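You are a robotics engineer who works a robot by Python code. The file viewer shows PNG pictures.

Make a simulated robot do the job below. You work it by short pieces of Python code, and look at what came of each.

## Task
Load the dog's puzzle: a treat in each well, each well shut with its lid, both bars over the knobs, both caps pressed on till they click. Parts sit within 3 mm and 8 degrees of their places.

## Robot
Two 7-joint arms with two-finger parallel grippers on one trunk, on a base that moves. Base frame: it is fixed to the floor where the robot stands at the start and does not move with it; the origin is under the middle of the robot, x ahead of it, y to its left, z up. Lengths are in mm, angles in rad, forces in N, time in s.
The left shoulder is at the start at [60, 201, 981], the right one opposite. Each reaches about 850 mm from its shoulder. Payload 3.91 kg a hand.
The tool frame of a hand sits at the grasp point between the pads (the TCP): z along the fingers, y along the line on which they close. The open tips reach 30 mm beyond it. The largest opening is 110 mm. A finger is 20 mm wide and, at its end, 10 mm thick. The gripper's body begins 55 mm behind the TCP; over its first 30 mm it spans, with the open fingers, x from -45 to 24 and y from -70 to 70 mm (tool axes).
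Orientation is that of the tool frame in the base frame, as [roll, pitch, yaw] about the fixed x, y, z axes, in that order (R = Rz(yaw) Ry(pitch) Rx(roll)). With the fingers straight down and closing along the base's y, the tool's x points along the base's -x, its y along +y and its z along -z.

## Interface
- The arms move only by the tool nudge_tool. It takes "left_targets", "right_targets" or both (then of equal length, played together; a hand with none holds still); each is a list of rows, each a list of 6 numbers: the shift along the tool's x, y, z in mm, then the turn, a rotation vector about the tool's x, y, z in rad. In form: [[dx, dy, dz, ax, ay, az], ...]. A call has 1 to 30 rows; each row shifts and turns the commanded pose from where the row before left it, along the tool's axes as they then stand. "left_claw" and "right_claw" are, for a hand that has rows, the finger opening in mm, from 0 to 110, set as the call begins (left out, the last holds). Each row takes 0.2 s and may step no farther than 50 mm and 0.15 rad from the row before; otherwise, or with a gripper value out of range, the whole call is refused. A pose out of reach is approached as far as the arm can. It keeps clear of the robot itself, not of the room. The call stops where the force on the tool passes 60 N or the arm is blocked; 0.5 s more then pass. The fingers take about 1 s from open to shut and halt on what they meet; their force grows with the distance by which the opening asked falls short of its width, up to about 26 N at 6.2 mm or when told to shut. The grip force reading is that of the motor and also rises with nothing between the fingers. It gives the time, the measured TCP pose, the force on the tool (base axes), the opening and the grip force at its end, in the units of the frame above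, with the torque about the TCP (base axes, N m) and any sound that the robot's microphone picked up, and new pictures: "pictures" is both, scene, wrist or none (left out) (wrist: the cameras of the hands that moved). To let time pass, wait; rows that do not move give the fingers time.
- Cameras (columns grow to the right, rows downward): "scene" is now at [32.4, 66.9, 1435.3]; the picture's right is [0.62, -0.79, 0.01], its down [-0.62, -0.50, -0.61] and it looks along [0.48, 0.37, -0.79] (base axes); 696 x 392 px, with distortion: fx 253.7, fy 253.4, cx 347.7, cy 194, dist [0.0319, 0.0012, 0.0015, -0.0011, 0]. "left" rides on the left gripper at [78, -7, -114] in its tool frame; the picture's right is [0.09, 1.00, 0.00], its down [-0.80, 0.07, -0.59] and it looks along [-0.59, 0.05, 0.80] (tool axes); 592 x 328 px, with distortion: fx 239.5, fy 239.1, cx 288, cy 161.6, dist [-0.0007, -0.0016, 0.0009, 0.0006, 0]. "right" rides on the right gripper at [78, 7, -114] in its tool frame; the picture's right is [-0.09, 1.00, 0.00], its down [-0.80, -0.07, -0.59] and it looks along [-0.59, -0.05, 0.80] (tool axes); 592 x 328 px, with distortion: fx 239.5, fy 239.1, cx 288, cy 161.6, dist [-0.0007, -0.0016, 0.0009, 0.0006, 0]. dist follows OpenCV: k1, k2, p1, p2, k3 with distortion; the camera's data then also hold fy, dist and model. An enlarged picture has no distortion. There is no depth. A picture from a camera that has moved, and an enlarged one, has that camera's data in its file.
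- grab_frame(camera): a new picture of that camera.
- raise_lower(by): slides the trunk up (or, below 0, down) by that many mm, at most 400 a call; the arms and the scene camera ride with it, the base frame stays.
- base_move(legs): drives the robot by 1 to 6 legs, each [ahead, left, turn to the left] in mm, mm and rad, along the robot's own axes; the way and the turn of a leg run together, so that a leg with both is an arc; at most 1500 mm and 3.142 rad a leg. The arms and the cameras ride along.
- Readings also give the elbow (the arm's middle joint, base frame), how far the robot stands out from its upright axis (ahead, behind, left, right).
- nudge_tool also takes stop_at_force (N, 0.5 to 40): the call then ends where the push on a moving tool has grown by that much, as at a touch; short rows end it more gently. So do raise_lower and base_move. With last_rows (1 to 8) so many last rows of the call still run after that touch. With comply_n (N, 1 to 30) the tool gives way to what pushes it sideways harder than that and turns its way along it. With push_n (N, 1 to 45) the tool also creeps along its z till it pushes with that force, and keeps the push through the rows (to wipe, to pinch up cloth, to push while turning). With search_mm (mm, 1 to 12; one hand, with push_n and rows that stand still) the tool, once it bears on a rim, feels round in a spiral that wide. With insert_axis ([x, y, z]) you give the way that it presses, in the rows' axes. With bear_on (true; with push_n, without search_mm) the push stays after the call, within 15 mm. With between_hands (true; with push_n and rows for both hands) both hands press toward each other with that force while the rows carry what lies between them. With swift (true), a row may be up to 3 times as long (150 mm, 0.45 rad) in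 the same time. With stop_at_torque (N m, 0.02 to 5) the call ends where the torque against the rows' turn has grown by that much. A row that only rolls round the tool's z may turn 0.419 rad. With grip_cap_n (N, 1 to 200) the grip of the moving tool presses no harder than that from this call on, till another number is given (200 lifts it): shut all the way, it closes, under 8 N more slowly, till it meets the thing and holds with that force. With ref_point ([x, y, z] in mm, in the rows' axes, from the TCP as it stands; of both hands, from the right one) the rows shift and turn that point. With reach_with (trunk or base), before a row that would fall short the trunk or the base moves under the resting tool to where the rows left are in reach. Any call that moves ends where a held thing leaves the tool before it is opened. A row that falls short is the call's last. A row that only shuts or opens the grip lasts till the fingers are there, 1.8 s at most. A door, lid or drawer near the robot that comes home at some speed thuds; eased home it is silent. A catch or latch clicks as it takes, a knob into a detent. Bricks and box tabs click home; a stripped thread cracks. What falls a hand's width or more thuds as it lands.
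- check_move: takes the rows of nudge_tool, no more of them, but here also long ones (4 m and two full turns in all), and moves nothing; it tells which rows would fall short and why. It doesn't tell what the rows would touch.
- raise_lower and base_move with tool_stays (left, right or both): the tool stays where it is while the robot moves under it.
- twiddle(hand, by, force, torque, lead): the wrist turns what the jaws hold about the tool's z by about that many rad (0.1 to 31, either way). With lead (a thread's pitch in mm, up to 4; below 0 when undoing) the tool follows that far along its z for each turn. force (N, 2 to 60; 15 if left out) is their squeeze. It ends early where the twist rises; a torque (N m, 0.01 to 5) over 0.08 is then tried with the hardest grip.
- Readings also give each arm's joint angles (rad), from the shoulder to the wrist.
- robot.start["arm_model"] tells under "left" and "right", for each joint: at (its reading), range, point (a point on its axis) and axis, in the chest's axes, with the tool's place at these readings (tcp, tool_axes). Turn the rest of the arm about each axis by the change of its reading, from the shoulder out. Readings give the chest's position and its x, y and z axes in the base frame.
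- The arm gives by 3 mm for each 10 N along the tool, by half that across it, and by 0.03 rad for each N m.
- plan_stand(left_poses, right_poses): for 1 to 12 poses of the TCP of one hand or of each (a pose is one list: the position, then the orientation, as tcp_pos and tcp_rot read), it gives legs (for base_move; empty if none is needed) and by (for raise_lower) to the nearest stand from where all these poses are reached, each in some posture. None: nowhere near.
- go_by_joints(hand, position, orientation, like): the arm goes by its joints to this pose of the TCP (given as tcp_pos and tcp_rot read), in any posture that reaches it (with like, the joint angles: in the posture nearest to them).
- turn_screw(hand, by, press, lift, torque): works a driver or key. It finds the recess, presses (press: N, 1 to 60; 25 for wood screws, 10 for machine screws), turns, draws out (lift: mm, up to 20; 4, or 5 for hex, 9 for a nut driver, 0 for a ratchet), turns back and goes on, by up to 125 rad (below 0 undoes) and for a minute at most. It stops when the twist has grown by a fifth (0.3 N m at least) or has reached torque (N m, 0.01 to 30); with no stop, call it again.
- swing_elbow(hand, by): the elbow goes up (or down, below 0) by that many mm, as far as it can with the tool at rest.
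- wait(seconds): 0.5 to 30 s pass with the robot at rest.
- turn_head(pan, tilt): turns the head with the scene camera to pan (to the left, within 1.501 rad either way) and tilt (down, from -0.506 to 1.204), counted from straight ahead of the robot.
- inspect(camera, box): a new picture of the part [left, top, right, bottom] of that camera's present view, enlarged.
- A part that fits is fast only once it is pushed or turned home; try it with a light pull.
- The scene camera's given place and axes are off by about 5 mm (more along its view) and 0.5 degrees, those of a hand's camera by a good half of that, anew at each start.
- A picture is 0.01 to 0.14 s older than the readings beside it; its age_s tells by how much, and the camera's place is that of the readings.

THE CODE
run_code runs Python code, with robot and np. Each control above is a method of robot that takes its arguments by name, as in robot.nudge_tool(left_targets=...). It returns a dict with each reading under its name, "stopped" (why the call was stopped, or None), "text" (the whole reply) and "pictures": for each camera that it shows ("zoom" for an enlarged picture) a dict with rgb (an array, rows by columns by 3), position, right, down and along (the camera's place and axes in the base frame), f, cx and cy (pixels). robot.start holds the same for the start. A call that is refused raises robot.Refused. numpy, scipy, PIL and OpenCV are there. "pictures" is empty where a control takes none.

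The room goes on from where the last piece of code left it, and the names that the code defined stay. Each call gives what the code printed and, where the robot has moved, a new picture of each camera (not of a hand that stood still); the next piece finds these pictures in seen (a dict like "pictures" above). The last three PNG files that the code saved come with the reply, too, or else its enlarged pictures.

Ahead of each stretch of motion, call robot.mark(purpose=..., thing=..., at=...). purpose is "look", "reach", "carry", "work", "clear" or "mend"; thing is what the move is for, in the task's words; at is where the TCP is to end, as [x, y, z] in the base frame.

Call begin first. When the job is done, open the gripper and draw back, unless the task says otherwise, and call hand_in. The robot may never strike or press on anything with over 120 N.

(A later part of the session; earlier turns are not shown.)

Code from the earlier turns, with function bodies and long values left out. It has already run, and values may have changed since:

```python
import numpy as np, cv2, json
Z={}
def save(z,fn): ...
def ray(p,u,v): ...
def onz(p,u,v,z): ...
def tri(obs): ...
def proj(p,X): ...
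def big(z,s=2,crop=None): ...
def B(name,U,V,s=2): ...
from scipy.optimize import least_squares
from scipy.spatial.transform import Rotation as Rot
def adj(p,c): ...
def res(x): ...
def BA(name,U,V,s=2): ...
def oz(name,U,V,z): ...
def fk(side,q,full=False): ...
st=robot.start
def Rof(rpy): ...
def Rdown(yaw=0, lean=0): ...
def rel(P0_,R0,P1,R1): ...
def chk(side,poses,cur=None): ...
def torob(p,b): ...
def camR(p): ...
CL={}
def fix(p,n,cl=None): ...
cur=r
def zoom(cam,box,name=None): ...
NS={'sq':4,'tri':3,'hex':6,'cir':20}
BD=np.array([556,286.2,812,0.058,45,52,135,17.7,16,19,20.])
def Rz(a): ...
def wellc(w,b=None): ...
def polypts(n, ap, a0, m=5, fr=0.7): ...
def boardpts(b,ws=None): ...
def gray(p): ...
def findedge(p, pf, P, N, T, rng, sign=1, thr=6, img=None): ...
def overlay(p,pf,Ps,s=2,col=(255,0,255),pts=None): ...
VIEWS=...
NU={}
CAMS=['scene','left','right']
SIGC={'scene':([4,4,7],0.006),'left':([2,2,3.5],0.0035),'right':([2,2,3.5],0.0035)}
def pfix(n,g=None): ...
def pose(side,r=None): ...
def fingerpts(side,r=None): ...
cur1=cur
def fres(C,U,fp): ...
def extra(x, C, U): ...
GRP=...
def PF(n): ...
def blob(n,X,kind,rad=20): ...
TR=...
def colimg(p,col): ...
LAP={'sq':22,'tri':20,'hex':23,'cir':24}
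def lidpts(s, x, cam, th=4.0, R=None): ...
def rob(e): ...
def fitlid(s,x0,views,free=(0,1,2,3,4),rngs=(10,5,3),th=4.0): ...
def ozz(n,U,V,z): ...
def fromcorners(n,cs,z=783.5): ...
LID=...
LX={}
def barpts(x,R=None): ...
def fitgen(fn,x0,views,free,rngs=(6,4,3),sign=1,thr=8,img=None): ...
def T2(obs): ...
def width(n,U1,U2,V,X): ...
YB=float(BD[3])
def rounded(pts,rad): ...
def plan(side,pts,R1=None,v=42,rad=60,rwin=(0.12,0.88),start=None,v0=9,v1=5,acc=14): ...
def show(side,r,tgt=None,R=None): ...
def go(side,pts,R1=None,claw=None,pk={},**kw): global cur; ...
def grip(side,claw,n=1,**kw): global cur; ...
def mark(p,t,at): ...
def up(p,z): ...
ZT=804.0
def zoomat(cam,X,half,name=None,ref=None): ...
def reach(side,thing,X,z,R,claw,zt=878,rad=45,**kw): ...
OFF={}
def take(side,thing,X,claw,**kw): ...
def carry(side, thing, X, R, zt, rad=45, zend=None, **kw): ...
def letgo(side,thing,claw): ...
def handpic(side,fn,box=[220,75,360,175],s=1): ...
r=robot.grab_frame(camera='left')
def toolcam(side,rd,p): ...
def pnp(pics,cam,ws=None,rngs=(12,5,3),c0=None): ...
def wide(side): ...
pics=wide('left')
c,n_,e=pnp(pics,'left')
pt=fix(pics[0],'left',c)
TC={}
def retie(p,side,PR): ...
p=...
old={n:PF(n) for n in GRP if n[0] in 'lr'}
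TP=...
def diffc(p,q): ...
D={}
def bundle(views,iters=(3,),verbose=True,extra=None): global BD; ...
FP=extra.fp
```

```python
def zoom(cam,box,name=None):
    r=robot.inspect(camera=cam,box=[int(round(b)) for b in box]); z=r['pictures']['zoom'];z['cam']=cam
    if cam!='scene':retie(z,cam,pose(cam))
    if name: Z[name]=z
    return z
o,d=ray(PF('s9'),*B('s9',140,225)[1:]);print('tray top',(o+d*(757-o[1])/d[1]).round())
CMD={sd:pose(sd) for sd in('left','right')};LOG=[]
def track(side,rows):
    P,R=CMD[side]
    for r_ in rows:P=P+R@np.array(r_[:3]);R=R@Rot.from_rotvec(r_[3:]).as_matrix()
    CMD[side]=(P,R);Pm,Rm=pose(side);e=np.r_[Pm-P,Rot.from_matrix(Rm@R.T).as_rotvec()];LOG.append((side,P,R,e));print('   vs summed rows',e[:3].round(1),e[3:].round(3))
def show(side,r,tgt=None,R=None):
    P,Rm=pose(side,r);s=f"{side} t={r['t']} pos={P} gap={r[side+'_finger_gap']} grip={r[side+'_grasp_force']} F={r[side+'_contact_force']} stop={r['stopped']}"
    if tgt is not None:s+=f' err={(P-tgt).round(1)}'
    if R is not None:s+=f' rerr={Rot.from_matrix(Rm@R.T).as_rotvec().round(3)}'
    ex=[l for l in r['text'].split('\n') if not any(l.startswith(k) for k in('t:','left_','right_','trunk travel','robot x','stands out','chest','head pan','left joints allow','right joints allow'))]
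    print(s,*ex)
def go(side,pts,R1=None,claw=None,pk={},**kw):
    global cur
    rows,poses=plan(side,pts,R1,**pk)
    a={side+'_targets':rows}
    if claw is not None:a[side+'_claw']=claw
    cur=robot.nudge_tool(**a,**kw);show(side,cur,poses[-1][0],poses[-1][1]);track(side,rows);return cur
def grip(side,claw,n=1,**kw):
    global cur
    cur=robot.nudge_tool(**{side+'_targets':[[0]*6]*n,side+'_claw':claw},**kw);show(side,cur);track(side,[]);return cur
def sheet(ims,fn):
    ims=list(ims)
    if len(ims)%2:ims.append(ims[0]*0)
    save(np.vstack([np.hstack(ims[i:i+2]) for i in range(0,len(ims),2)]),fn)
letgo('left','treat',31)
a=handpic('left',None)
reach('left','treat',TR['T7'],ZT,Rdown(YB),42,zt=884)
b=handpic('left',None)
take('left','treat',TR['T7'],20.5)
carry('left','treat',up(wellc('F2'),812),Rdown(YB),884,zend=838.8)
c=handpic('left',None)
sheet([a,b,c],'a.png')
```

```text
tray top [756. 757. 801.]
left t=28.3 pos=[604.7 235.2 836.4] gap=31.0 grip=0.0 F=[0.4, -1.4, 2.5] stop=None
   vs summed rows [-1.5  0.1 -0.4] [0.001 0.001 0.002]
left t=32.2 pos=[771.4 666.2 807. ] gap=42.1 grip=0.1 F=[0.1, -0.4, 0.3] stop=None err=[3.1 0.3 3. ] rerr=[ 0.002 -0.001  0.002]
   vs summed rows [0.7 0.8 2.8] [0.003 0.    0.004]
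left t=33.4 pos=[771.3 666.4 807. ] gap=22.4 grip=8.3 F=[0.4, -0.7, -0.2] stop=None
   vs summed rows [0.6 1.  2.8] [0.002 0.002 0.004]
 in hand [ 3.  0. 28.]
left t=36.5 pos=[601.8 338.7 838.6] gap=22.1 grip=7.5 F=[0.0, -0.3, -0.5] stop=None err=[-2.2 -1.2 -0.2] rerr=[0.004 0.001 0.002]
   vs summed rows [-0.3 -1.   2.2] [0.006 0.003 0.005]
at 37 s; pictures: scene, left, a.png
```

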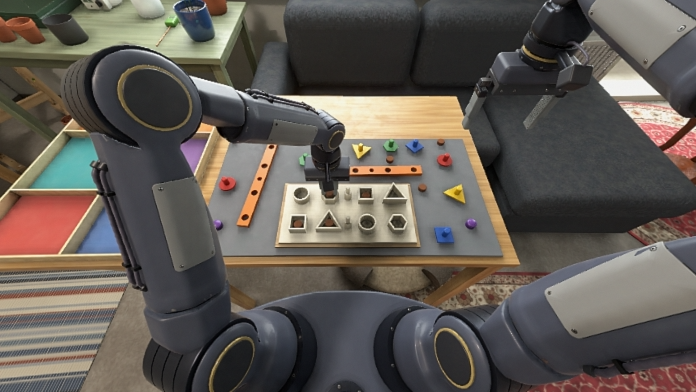

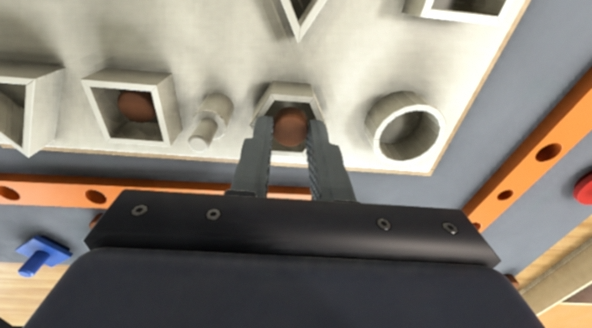

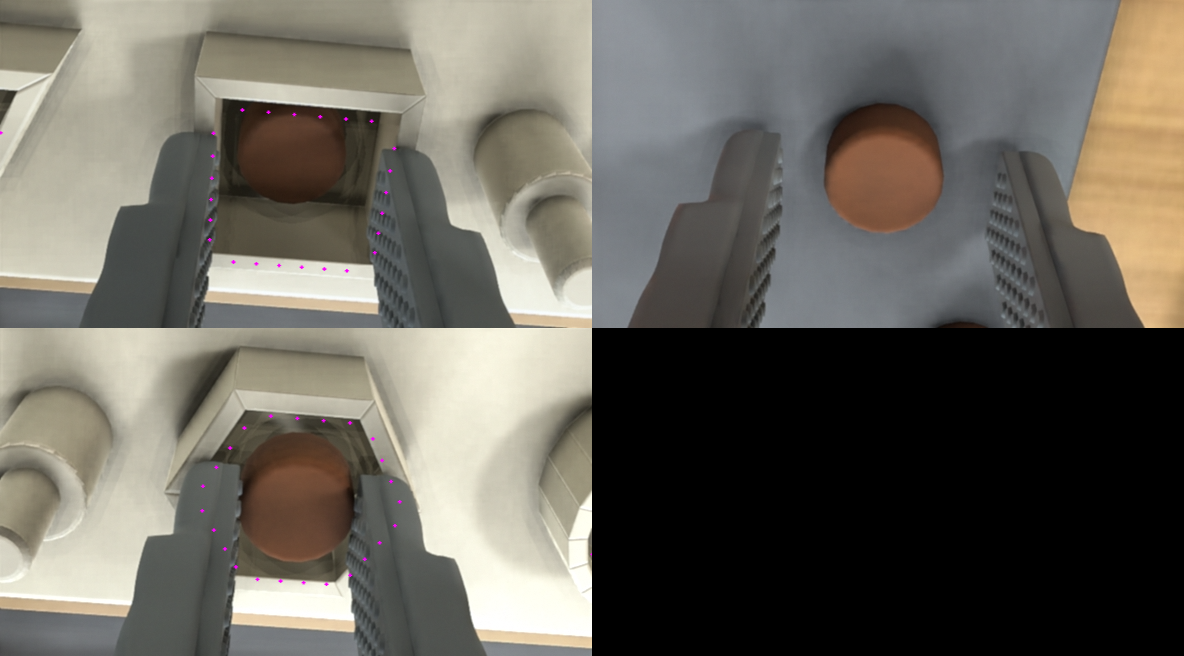

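```python
NAV={'left':1,'right':1}
# best guess of the commanded pose: summed rows, drawn toward the readings
e=np.mean([l[3] for l in LOG]+[np.zeros(6)],0);P,R=CMD['left'];CMD['left']=(P+e[:3],Rot.from_rotvec(e[3:]).as_matrix()@R);NAV['left']=4
def track(side,rows,reset=False):
    P,R=CMD[side]
    for r_ in rows:P=P+R@np.array(r_[:3]);R=R@Rot.from_rotvec(r_[3:]).as_matrix()
    Pm,Rm=pose(side);e=np.r_[Pm-P,Rot.from_matrix(Rm@R.T).as_rotvec()];LOG.append((side,P,R,e))
    NAV[side]=min(NAV[side]+1,5);k=1/NAV[side];kp=k
    if reset or np.linalg.norm(e[:3])>4:kp=1
    CMD[side]=(P+kp*e[:3],Rot.from_rotvec(k*e[3:]).as_matrix()@R)
def go(side,pts,R1=None,claw=None,pk={},**kw):
    global cur
    rows,poses=plan(side,pts,R1,start=CMD[side],**pk)
    a={side+'_targets':rows}
    if claw is not None:a[side+'_claw']=claw
    cur=robot.nudge_tool(**a,**kw);show(side,cur,poses[-1][0],poses[-1][1]);track(side,rows,reset=bool(cur['stopped']));return cur
def grip(side,claw,n=1,**kw):
    global cur
    cur=robot.nudge_tool(**{side+'_targets':[[0]*6]*n,side+'_claw':claw},**kw);show(side,cur,*CMD[side]);track(side,[]);return cur
def reach(side,thing,X,z,R,claw,zt=884,rad=45,**kw):
    mark('reach',thing,up(X,z))
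    return go(side,[up(CMD[side][0],zt),up(X,zt),up(X,z)],R,claw=claw,pk=dict(rad=rad),**kw)
def take(side,thing,X,claw,**kw):
    mark('reach',thing,CMD[side][0]);grip(side,claw,**kw)
    P,R=CMD[side];o=R.T@(np.array(X[:3],float)-P);o[1]=0;OFF[side]=o;print(' in hand',o.round(1))
def carry(side,thing,X,R,zt,rad=45,zend=None,**kw):
    T=np.array(X,float)-R@OFF[side]
    if zend is not None:T[2]=zend
    mark('carry',thing,T)
    return go(side,[up(CMD[side][0],zt),up(T,zt),T],R,pk=dict(rad=rad),**kw)
R8=Rdown(YB+0.1,0.2);G=np.array(TR['T8'])-R8@[0,0,25.0]
rows,_=plan('left',[up(CMD['left'][0],880),up(G,880),G],R8,start=CMD['left']);print(robot.check_move(left_targets=rows)['text'])
letgo('left','treat',31)
a=handpic('left',None)
reach('left','treat',G,G[2],R8,42,zt=880)
b=handpic('left',None)
sheet([a,b],'a.png')
```

```text
every row is in reach
left t=37.3 pos=[602.9 339.9 837.7] gap=31.1 grip=0.1 F=[0.1, 0.0, -0.2] stop=None err=[ 0.9  0.1 -0.2] rerr=[ 0.004  0.006 -0.007]
left t=40.8 pos=[818.  693.4 803.2] gap=42.4 grip=0.0 F=[0.4, -0.9, -0.4] stop=None err=[ 2.1  0.8 -0.3] rerr=[-0.002 -0.002 -0.008]
at 41 s; pictures: scene, left, a.png
```

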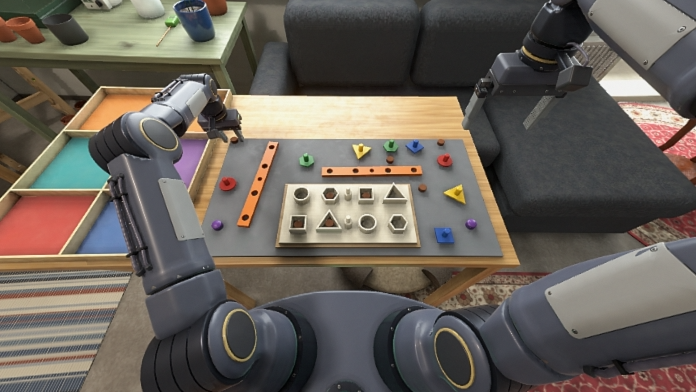

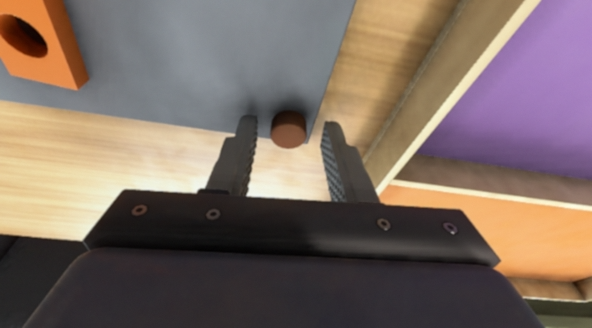

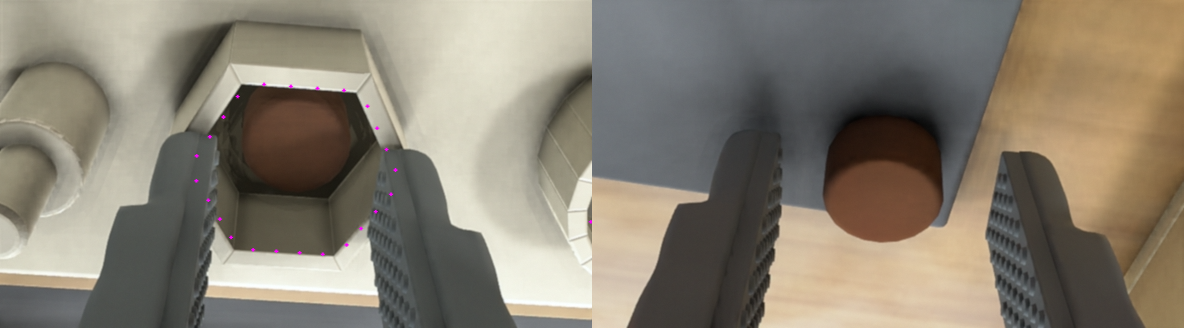

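```python
def go2(L,R_,**kw):
    # each: dict(pts,R,claw,pk,delay)
    global cur
    a={};info={}
    for sd,d in(('left',L),('right',R_)):
        rows,poses=plan(sd,d['pts'],d.get('R'),start=CMD[sd],**d.get('pk',{}));rows=[[0.]*6]*d.get('delay',0)+rows;info[sd]=(rows,poses)
        if d.get('claw') is not None:a[sd+'_claw']=d['claw']
    n=max(len(v[0]) for v in info.values())
    for sd in info:a[sd+'_targets']=info[sd][0]+[[0.]*6]*(n-len(info[sd][0]))
    cur=robot.nudge_tool(**a,**kw)
    for sd in info:show(sd,cur,*info[sd][1][-1]);track(sd,info[sd][0],reset=bool(cur['stopped']))
    return cur
take('left','treat',TR['T8'],20.5)
carry('left','treat',up(wellc('F1'),812),R8,880,zend=839.8)
a=handpic('left',None)
sheet([a],'a.png')
```

```text
left t=41.5 pos=[818.1 693.6 803.1] gap=22.3 grip=5.9 F=[-0.1, -0.2, 0.0] stop=None err=[ 1.8  0.8 -0.3] rerr=[-0.004 -0.    -0.007]
 in hand [ 0.8  0.  24.7]
left t=44.7 pos=[592.7 422.  837.9] gap=22.5 grip=7.6 F=[-1.0, 0.6, 0.0] stop=None err=[ 0.6  0.  -1.9] rerr=[-0.    -0.003  0.004]
at 45 s; pictures: scene, left, a.png
```

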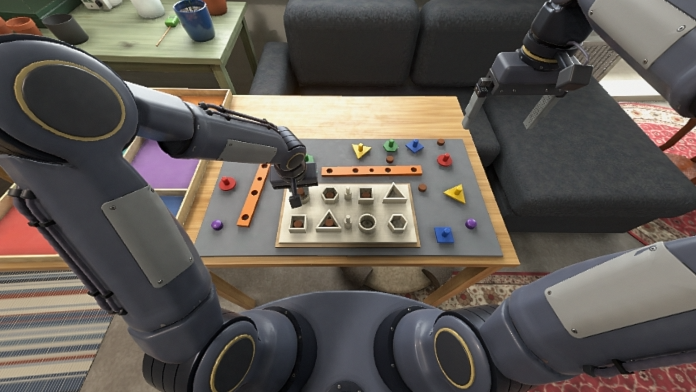

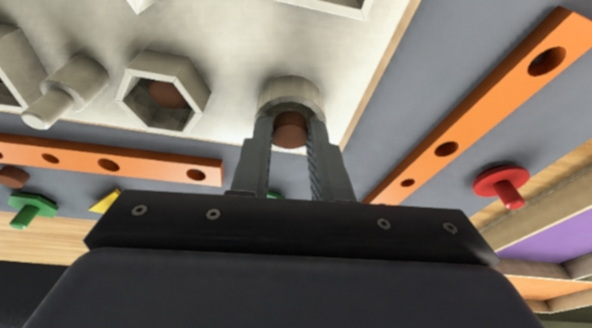

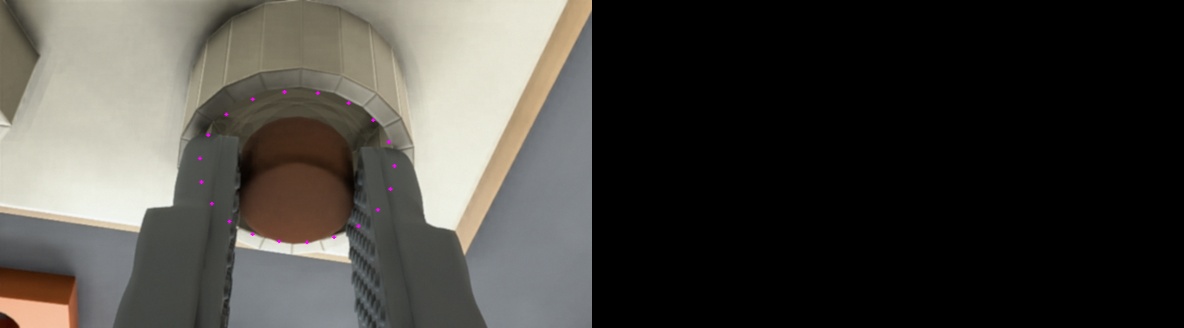

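```python
letgo('left','treat',31)
a=handpic('left',None)
CMD['right']=(np.mean([[607.0,-0.9,1100.3],[606.5,-1.0,1100.7],[607.9,-1.7,1101.2],[605.9,-3.2,1100.0],cur['right_tcp_pos']],0),Rof([-3.141,0.0007,-3.087]));NAV['right']=3
mark('reach','treat',up(TR['T6'],ZT))
go2(dict(pts=[up(CMD['left'][0],882),up(LX['redL'],882),up(LX['redL'],855)],R=Rdown(YB),claw=36,pk=dict(rad=45)),
    dict(pts=[up(TR['T6'],900),up(TR['T6'],ZT+0.5)],R=Rdown(YB),claw=38,pk=dict(rad=80)))
b=handpic('right',None)
sheet([a,b],'a.png')
```

```text
left t=45.2 pos=[593.2 420.1 837.3] gap=31.4 grip=0.0 F=[-1.0, -0.3, 0.0] stop=None err=[ 1.  -1.9 -2.1] rerr=[ 0.002 -0.     0.002]
left t=48.6 pos=[636.1 660.1 856.1] gap=36.4 grip=0.1 F=[0.2, -0.2, 0.1] stop=None err=[0.8 2.4 1.1] rerr=[ 0.001 -0.004 -0.001]
right t=48.6 pos=[655.4  59.5 804.2] gap=38.0 grip=0.0 F=[0.4, 0.1, 0.0] stop=None err=[-2.4 -1.  -0.3] rerr=[-0.001  0.002 -0.003]
at 49 s; pictures: scene, right, left, a.png
```

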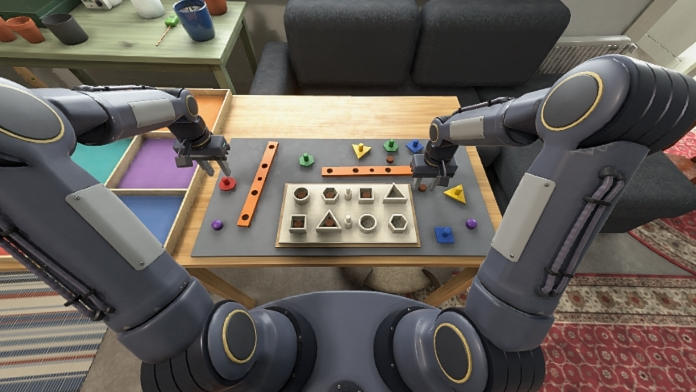

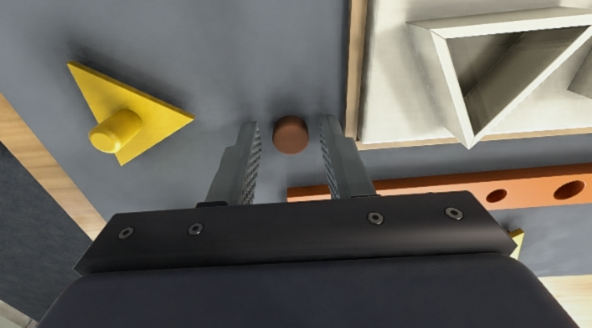

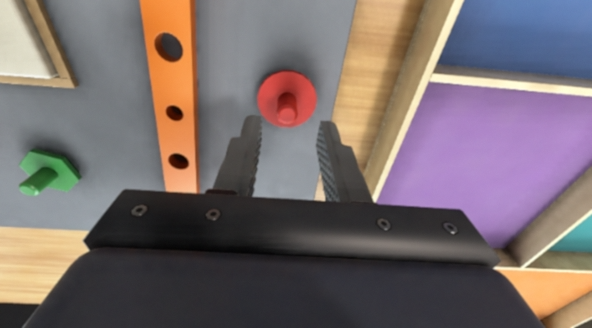

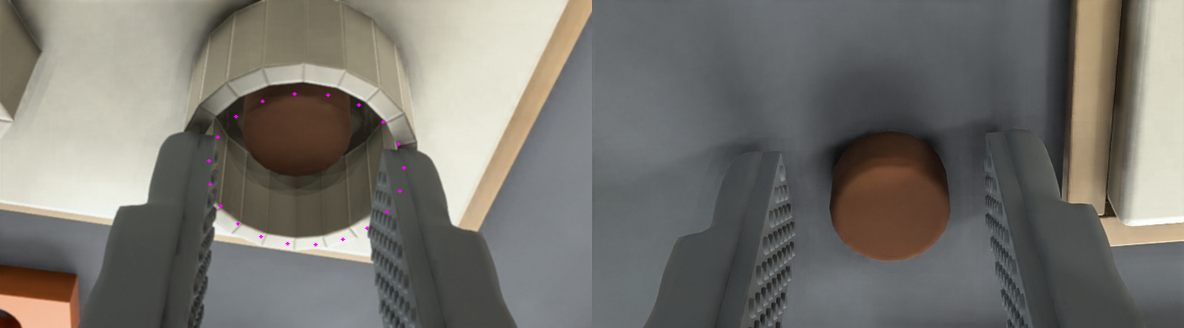

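```python
def inhand_blob(side,kind,z,ref):
    zoom(side,[235,85,345,180],'g1');GRP.pop('g1',None)
    P,R=pose(side);b=blob('g1',P+R@ref,kind,60)
    if b is None:print('no blob');return None
    o,d=ray(PF('g1'),*b);o=R.T@(o-P);d=R.T@d;return o+d*(z-o[2])/d[2]
def truepose(side,ws=None,keep=None):
    pics=wide(side);c,n_,e=pnp(pics,side,ws);pt=fix(pics[0],side,c);p0=fix(pics[0],side);P,R=pose(side)
    dR=camR(pt)@camR(p0).T;Pt=pt['position']+dR@(P-p0['position']);Rt=dR@R
    print(f'  seen pose {Pt.round(1)} n={n_} e={e}; vs reading',(Pt-P).round(1),Rot.from_matrix(dR).as_rotvec().round(3),'vs cmd',(Pt-CMD[side][0]).round(1),Rot.from_matrix(Rt@CMD[side][1].T).as_rotvec().round(3))
    if keep:
        for i,p in enumerate(pics):n=f'{keep}_{i}';Z[n]=p;GRP[n]=keep;VIEWS.append((n,keep))
        NU[keep]=c-CL[side]
    return Pt,Rt,c,pics
o=inhand_blob('right','treat',25.3,[0,0,25]);print('treat in tool',o.round(1))
take('right','treat',TR['T6'],20.5);OFF['right'][0]=o[0]
carry('right','treat',up(wellc('F4'),812),Rdown(YB),872,zend=838.8)
truepose('right',keep='r_2')
a=handpic('right',None)
sheet([a],'a.png')
```

```text
treat in tool [-2.3  0.3 25.3]
right t=49.6 pos=[655.6  59.  803.9] gap=21.9 grip=7.5 F=[0.7, 0.2, 0.5] stop=None err=[-1.6 -1.2 -0.5] rerr=[-0.002 -0.002 -0.001]
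 in hand [-1.   0.  25.3]
right t=51.7 pos=[606.8 154.2 839.4] gap=21.9 grip=7.2 F=[-0.5, 0.3, -1.4] stop=None err=[-2.6  1.3  0.6] rerr=[-0.004 -0.002 -0.002]
  seen pose [607.3 153.9 839.1] n=122 e=0.15; vs reading [ 0.5 -0.3 -0.3] [ 0.001  0.002 -0.001] vs cmd [-1.6  0.7  0.2] [-0.003  0.001 -0.003]
at 52 s; pictures: scene, right, a.png
```

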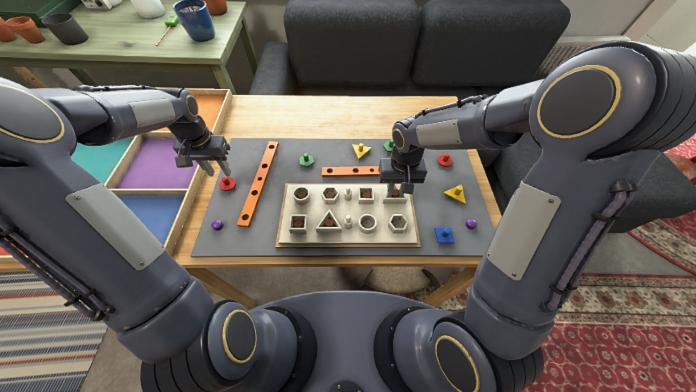

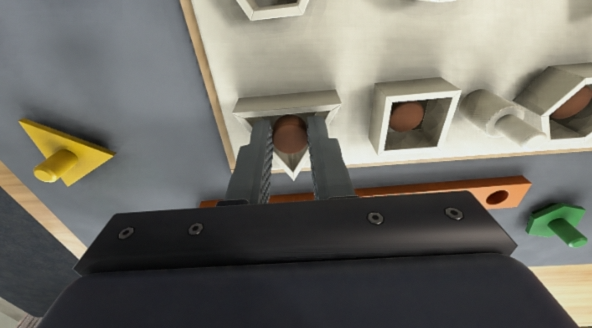

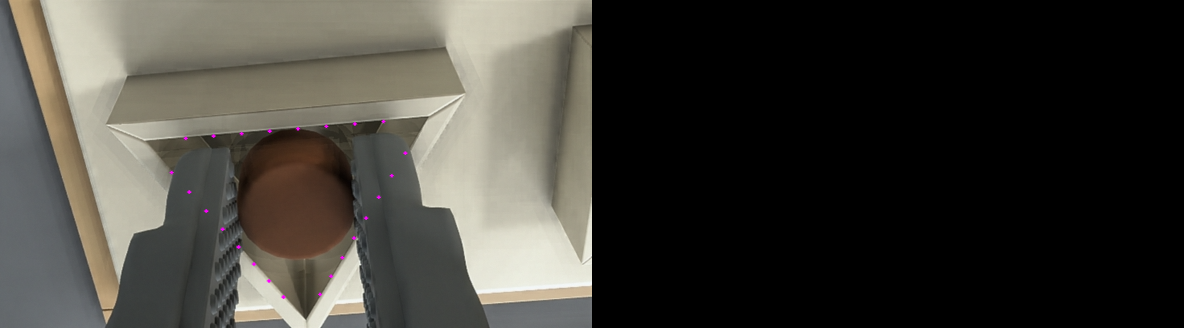

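```python
def pull(side,Pt,Rt,k=0.6,kr=0.4):
    P,R=CMD[side];CMD[side]=(P+k*(Pt-P),Rot.from_rotvec(kr*Rot.from_matrix(Rt@R.T).as_rotvec()).as_matrix()@R)
pull('right',np.array([607.3,153.9,839.1]),pose('right')[1])
letgo('right','treat',31)
a=handpic('right',None)
reach('right','treat',TR['T4'],ZT+0.5,Rdown(YB),40,zt=868)
b=handpic('right',None)
o=inhand_blob('right','treat',25.3,[0,0,25]);print('treat in tool',o.round(1))
take('right','treat',TR['T4'],20.5);OFF['right'][0]=o[0]
carry('right','treat',up(wellc('N4'),812),Rdown(YB),872,zend=838.8)
Pt,Rt,_,_=truepose('right',keep='r_3');pull('right',Pt,Rt)
c=handpic('right',None)
sheet([a,b,c],'a.png')
```

```text
right t=52.2 pos=[606.5 154.4 839.7] gap=31.3 grip=0.1 F=[0.5, -0.2, 0.1] stop=None err=[-1.4  0.8  0.7] rerr=[-0.    -0.002  0.003]
right t=54.5 pos=[765.1 154.9 805.7] gap=40.3 grip=0.0 F=[0.0, 0.3, 0.4] stop=None err=[-0.8 -1.2  1.2] rerr=[0.003 0.004 0.005]
treat in tool [-0.2  0.7 25.3]
right t=55.6 pos=[767.  155.1 804.4] gap=22.2 grip=7.0 F=[0.1, -0.2, -0.1] stop=None err=[ 1.3 -0.8 -0.3] rerr=[0.002 0.005 0.003]
 in hand [ 0.   0.  25.7]
right t=58.1 pos=[519.8 146.9 837.7] gap=22.2 grip=7.6 F=[0.0, -0.5, -0.5] stop=None err=[ 0.  -0.8 -1.1] rerr=[0.001 0.003 0.002]
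  seen pose [520.2 147.6 837.7] n=98 e=0.06; vs reading [0.4 0.7 0. ] [-0.     0.001  0.001] vs cmd [ 0.4 -0.  -0.9] [0.001 0.003 0.003]
at 58 s; pictures: scene, right, a.png
```

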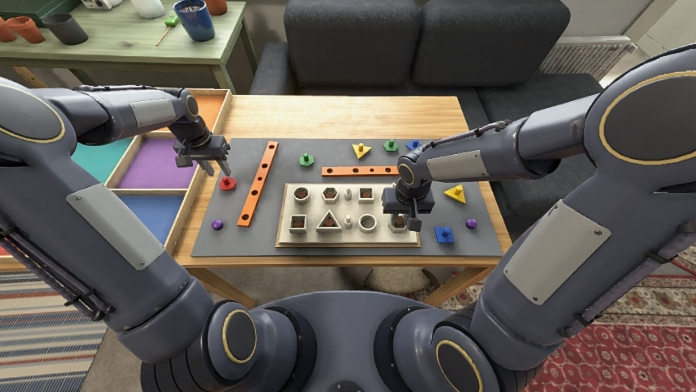

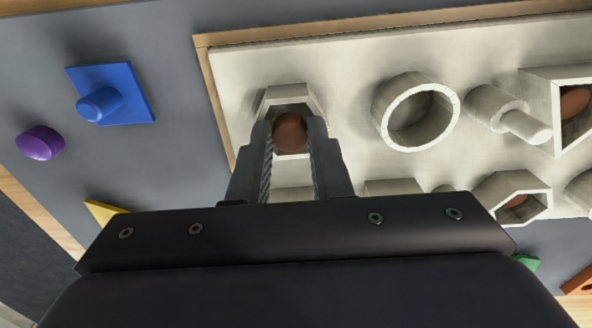

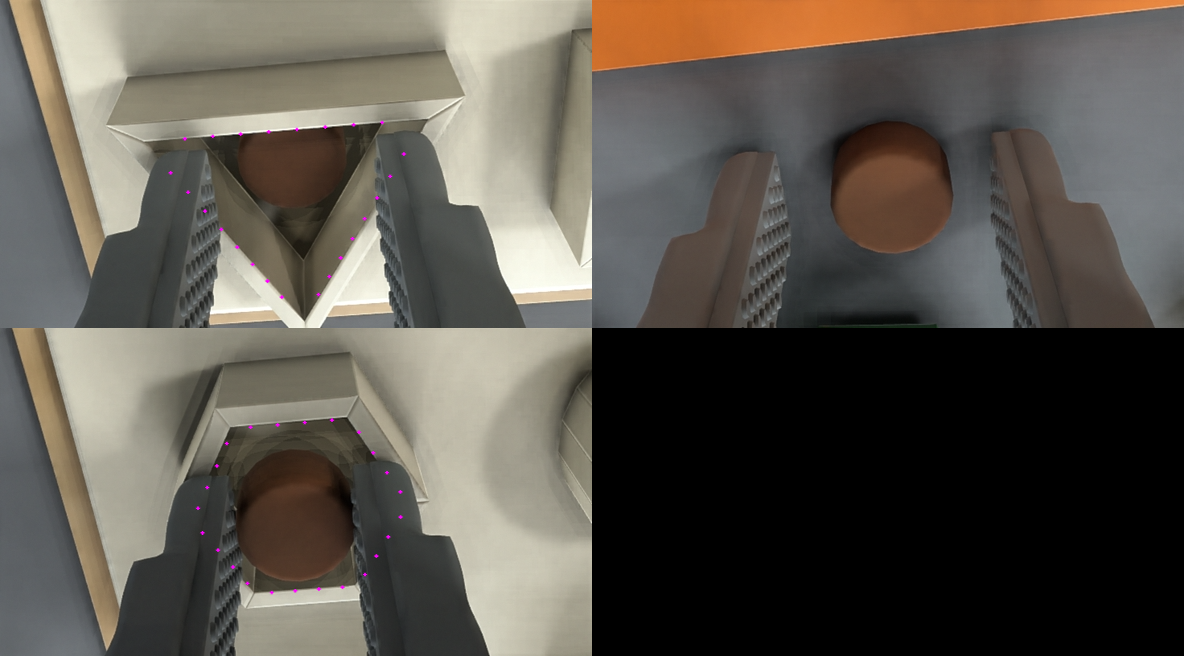

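```python
letgo('right','treat',31)
a=handpic('right',None)
R5=Rdown(YB-0.05,0.12);G=np.array(TR['T5'])-R5@[0,0,25.3]
rows,_=plan('right',[up(CMD['right'][0],870),up(G,870),G],R5,start=CMD['right']);print(robot.check_move(right_targets=rows)['text'])
reach('right','treat',G,G[2],R5,42,zt=870)
b=handpic('right',None)
o=inhand_blob('right','treat',25.3,[0,0,25]);print('treat in tool',o)
take('right','treat',TR['T5'],20.5)
if o is not None and abs(o[0])<4:OFF['right'][0]=o[0]
carry('right','treat',up(wellc('N3'),812),R5,876,zend=839.8)
Pt,Rt,_,_=truepose('right',keep='r_4');pull('right',Pt,Rt)
c=handpic('right',None)
sheet([a,b,c],'a.png')
```

```text
right t=58.9 pos=[520.7 148.  838.5] gap=31.4 grip=0.1 F=[-0.6, -0.7, 0.8] stop=None err=[0.7 0.4 0.4] rerr=[0.001 0.001 0.   ]
every row is in reach
right t=62.1 pos=[856.  -25.2 804. ] gap=42.2 grip=0.0 F=[-1.0, 0.7, -1.0] stop=None err=[ 1.8 -1.3 -0.1] rerr=[-0.002 -0.001  0.001]
treat in tool [ 3.38259461  1.29360452 25.3       ]
right t=63.4 pos=[855.8 -25.  804.5] gap=22.2 grip=7.0 F=[-0.4, 0.1, 0.8] stop=None err=[ 1.3 -0.8  0.4] rerr=[-0.001  0.002  0.   ]
 in hand [ 0.6  0.  25.3]
right t=67.0 pos=[515.7 232.2 840. ] gap=22.0 grip=7.0 F=[-0.4, 0.4, 0.7] stop=None err=[0.2 1.6 0.2] rerr=[-0.003  0.002  0.   ]
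  seen pose [516.3 231.6 840. ] n=178 e=0.07; vs reading [ 0.6 -0.6  0. ] [ 0.    -0.001 -0.   ] vs cmd [0.7 0.7 0.2] [-0.002  0.001  0.   ]
at 67 s; pictures: scene, right, a.png
```

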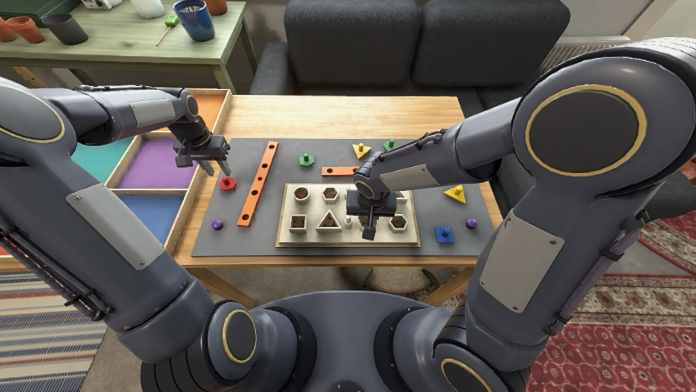

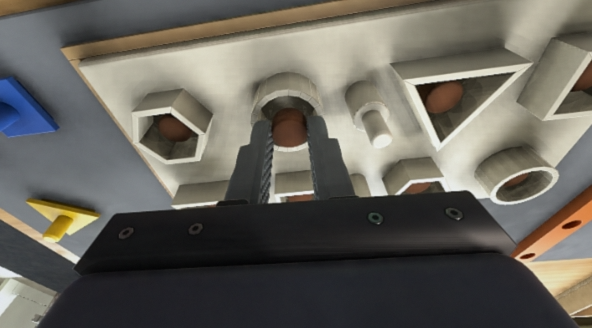

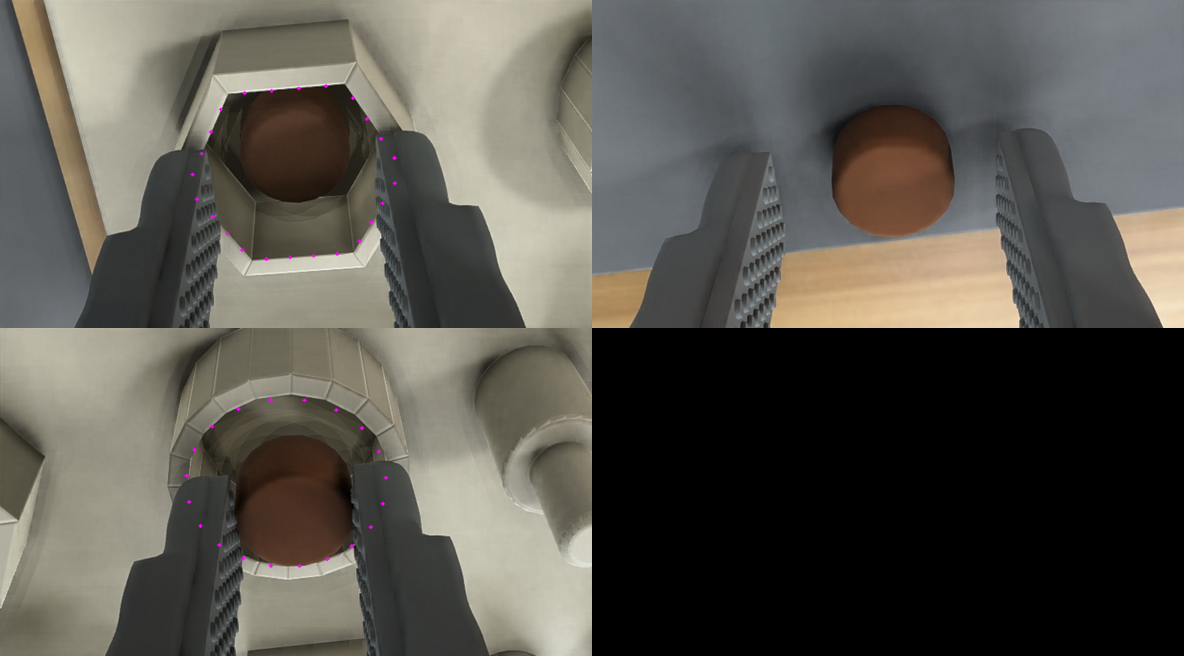

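```python
letgo('right','treat',31)
a=handpic('right',None)
bundle(VIEWS,iters=(3,),extra=extra);FP=extra.fp;print(FP)
LX={k:fitlid(LID[k][0],np.r_[LX[k][:2],783.5,LX[k][3],LAP[LID[k][0]]+0.25],[(Z[n],PF(n)) for n in('s9','s10','s11','s12','s13','l7','l8','l9','r4','r5','r6','s3','s4','s5','s6')],free=(0,1) if LID[k][0]=='cir' else (0,1,3),rngs=(4,3))[0] for k in LID}
for k in LX:print(k,LX[k].round(3))
def seelid(side,k,free=None):
    s_=LID[k][0];z=zoom(side,[215,55,365,165],'g1');pf=fix(z,side)
    x0=LX[k].copy();x0[4]=LAP[s_]+0.1
    x,n_,e=fitlid(s_,x0,[(z,pf)],free=free or((0,1,4) if s_=='cir' else (0,1,3,4)),rngs=(16,6,3))
    print(' ',k,'seen',x.round(3),n_,e,'vs map',(x-LX[k]).round(3))
    return x,overlay(z,pf,lidpts(s_,x,pf['position'])[0],s=1)
x,b=seelid('left','redL');print(pose('left')[0],CMD['left'][0])
sheet([a,b],'a.png')
```

```text
right t=67.5 pos=[514.8 231.  840.2] gap=31.3 grip=0.0 F=[0.2, -0.7, 0.3] stop=None err=[-1.2 -0.3  0.2] rerr=[-0.001  0.001  0.   ]
board [558.0293 285.1986 810.599    0.0578]  sd [0.3857 0.159  1.5925 0.0006]
scene [ 0.7704 -0.7697  4.3139  0.004   0.0075 -0.0038] sd [1.0301 1.3072 1.5696 0.0011 0.0011 0.001 ]
left [-1.6886 -0.0316 -1.604   0.0002  0.0045  0.0013] sd [0.1657 0.9651 1.3345 0.0007 0.0007 0.0007]
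right [-0.6836  0.0765  2.6318  0.0023 -0.0029  0.004 ] sd [0.1651 0.9872 1.3133 0.0009 0.0007 0.0007]
l_0 [ 0.213  -0.4382 -0.8344 -0.0002 -0.0001 -0.0007]
l_1 [ 0.5068  0.0036 -0.0074  0.0006  0.0011 -0.0003]
l_2 [-0.202   0.3588  0.4833  0.001   0.0011 -0.0001]
l_3 [-0.3763 -0.32   -0.1434  0.0003 -0.0015  0.0002]
l_4 [ 0.2911 -0.2799  0.0707 -0.0003  0.001   0.0009]
r_0 [ 0.206   0.2153 -0.0712 -0.0004  0.0006  0.0013]
r_1 [-0.3438 -0.1141  0.2222  0.0005 -0.0012 -0.0017]
r_2 [-0.1933  0.0375  0.2199  0.0002 -0.0005  0.0009]
r_3 [ 0.5867  0.1228 -0.0549 -0.      0.0008 -0.001 ]
r_4 [-0.4497  0.1776  0.0454 -0.0009 -0.0003  0.0002]
s_0 [ 0.7852  0.2143 -0.0577  0.0004  0.0002  0.0001]
s_1 [-0.7157 -0.2836  0.1846 -0.0003  0.0001 -0.0002]
[ 9.55184584 55.91052472 25.70232589]
grnL [742.603 431.634 783.5     0.802  23.25 ]
yelF [798.326 255.304 783.5     1.927  20.25 ]
grnF [824.011 152.236 783.5    -0.013  23.25 ]
yelR [641.184 -38.589 783.5     0.507  20.25 ]
bluR [502.298  19.285 783.5     0.056  22.25 ]
bluF [829.076  70.276 783.5     0.7    22.25 ]
redL [634.667 657.249 783.5     0.     24.25 ]
redR [770.725 -23.169 783.5     0.     24.25 ]
  redL seen [634.703 657.922 783.5     0.     23.997] 43 0.23 vs map [ 0.036  0.674  0.     0.    -0.253]
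[636.1 660.5 855.9] [635.48924282 658.18427182 855.22      ]
at 68 s; pictures: scene, right, a.png
```

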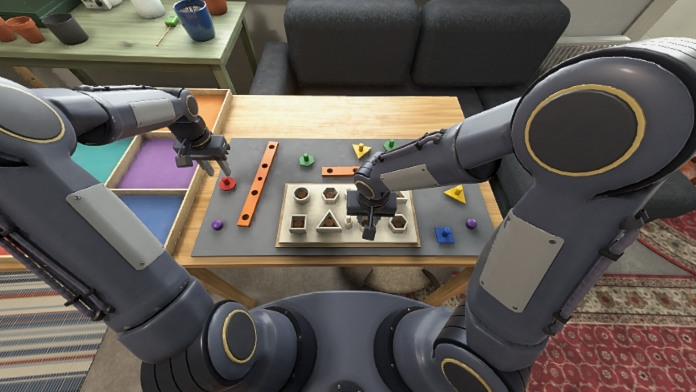

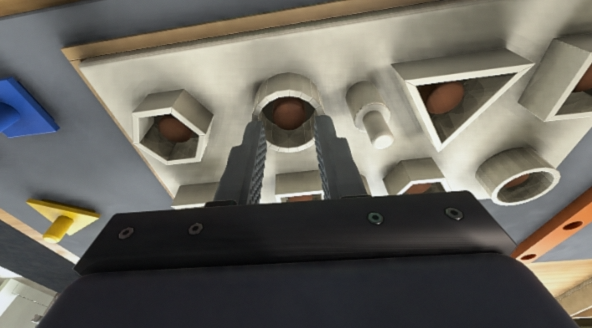

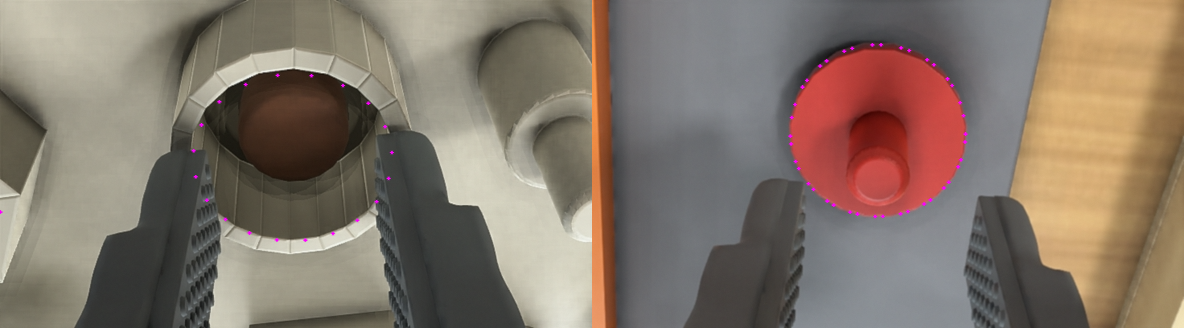

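```python
YB=float(BD[3]);ZRIM=float(BD[2]);ZLID=783.1;ZK=812.3
for k in LX:LX[k][2]=ZLID
def dyaw(k):
    s_=LID[k][0]
    if s_=='cir':return 0.
    per=2*np.pi/NS[s_];return (YB+np.pi-LX[k][3]+per/2)%per-per/2
print({k:round(dyaw(k),3) for k in LX})
mark('reach','lid',[634.3,656.2,ZK])
go2(dict(pts=[[634.3,656.2,ZK]],R=Rdown(YB)),
    dict(pts=[up(CMD['right'][0],872),up(LX['bluR'],872),up(LX['bluR'],855)],R=Rdown(YB-dyaw('bluR')),claw=34,pk=dict(rad=45)))
grip('left',11.5)
x,a=seelid('left','redL')
P,R=pose('left');print('in tool',R.T@(x[:3]-P))
zoom('scene',[270,175,430,250],'g2');save(big(Z['g2']),'b.png')
save(big(a),'a.png')
```

```text
{'grnL': np.float64(0.303), 'yelF': np.float64(-0.821), 'grnF': np.float64(0.071), 'yelR': np.float64(0.598), 'bluR': np.float64(0.002), 'bluF': np.float64(-0.643), 'redL': 0.0, 'redR': 0.0}
left t=69.7 pos=[634.2 655.3 812.4] gap=36.4 grip=0.1 F=[0.2, 0.5, 0.0] stop=None err=[-0.1 -0.9  0.1] rerr=[ 0.001 -0.004 -0.001]
right t=69.7 pos=[502.4  18.4 854. ] gap=34.1 grip=0.0 F=[-0.3, 0.4, -0.3] stop=None err=[ 0.1 -0.9 -1. ] rerr=[ 0.003 -0.003 -0.001]
left t=71.1 pos=[635.3 654.7 811.4] gap=14.9 grip=12.8 F=[-0.4, 0.1, 0.0] stop=None err=[ 1.  -1.3 -0.9] rerr=[ 0.001 -0.001 -0.001]
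  redL seen [635.521 654.489 783.1     0.     24.031] 29 0.33 vs map [ 0.854 -2.76   0.     0.    -0.219]
in tool [-0.15161072 -0.23996438 28.30022258]
at 71 s; pictures: scene, right, left, b.png, a.png
```

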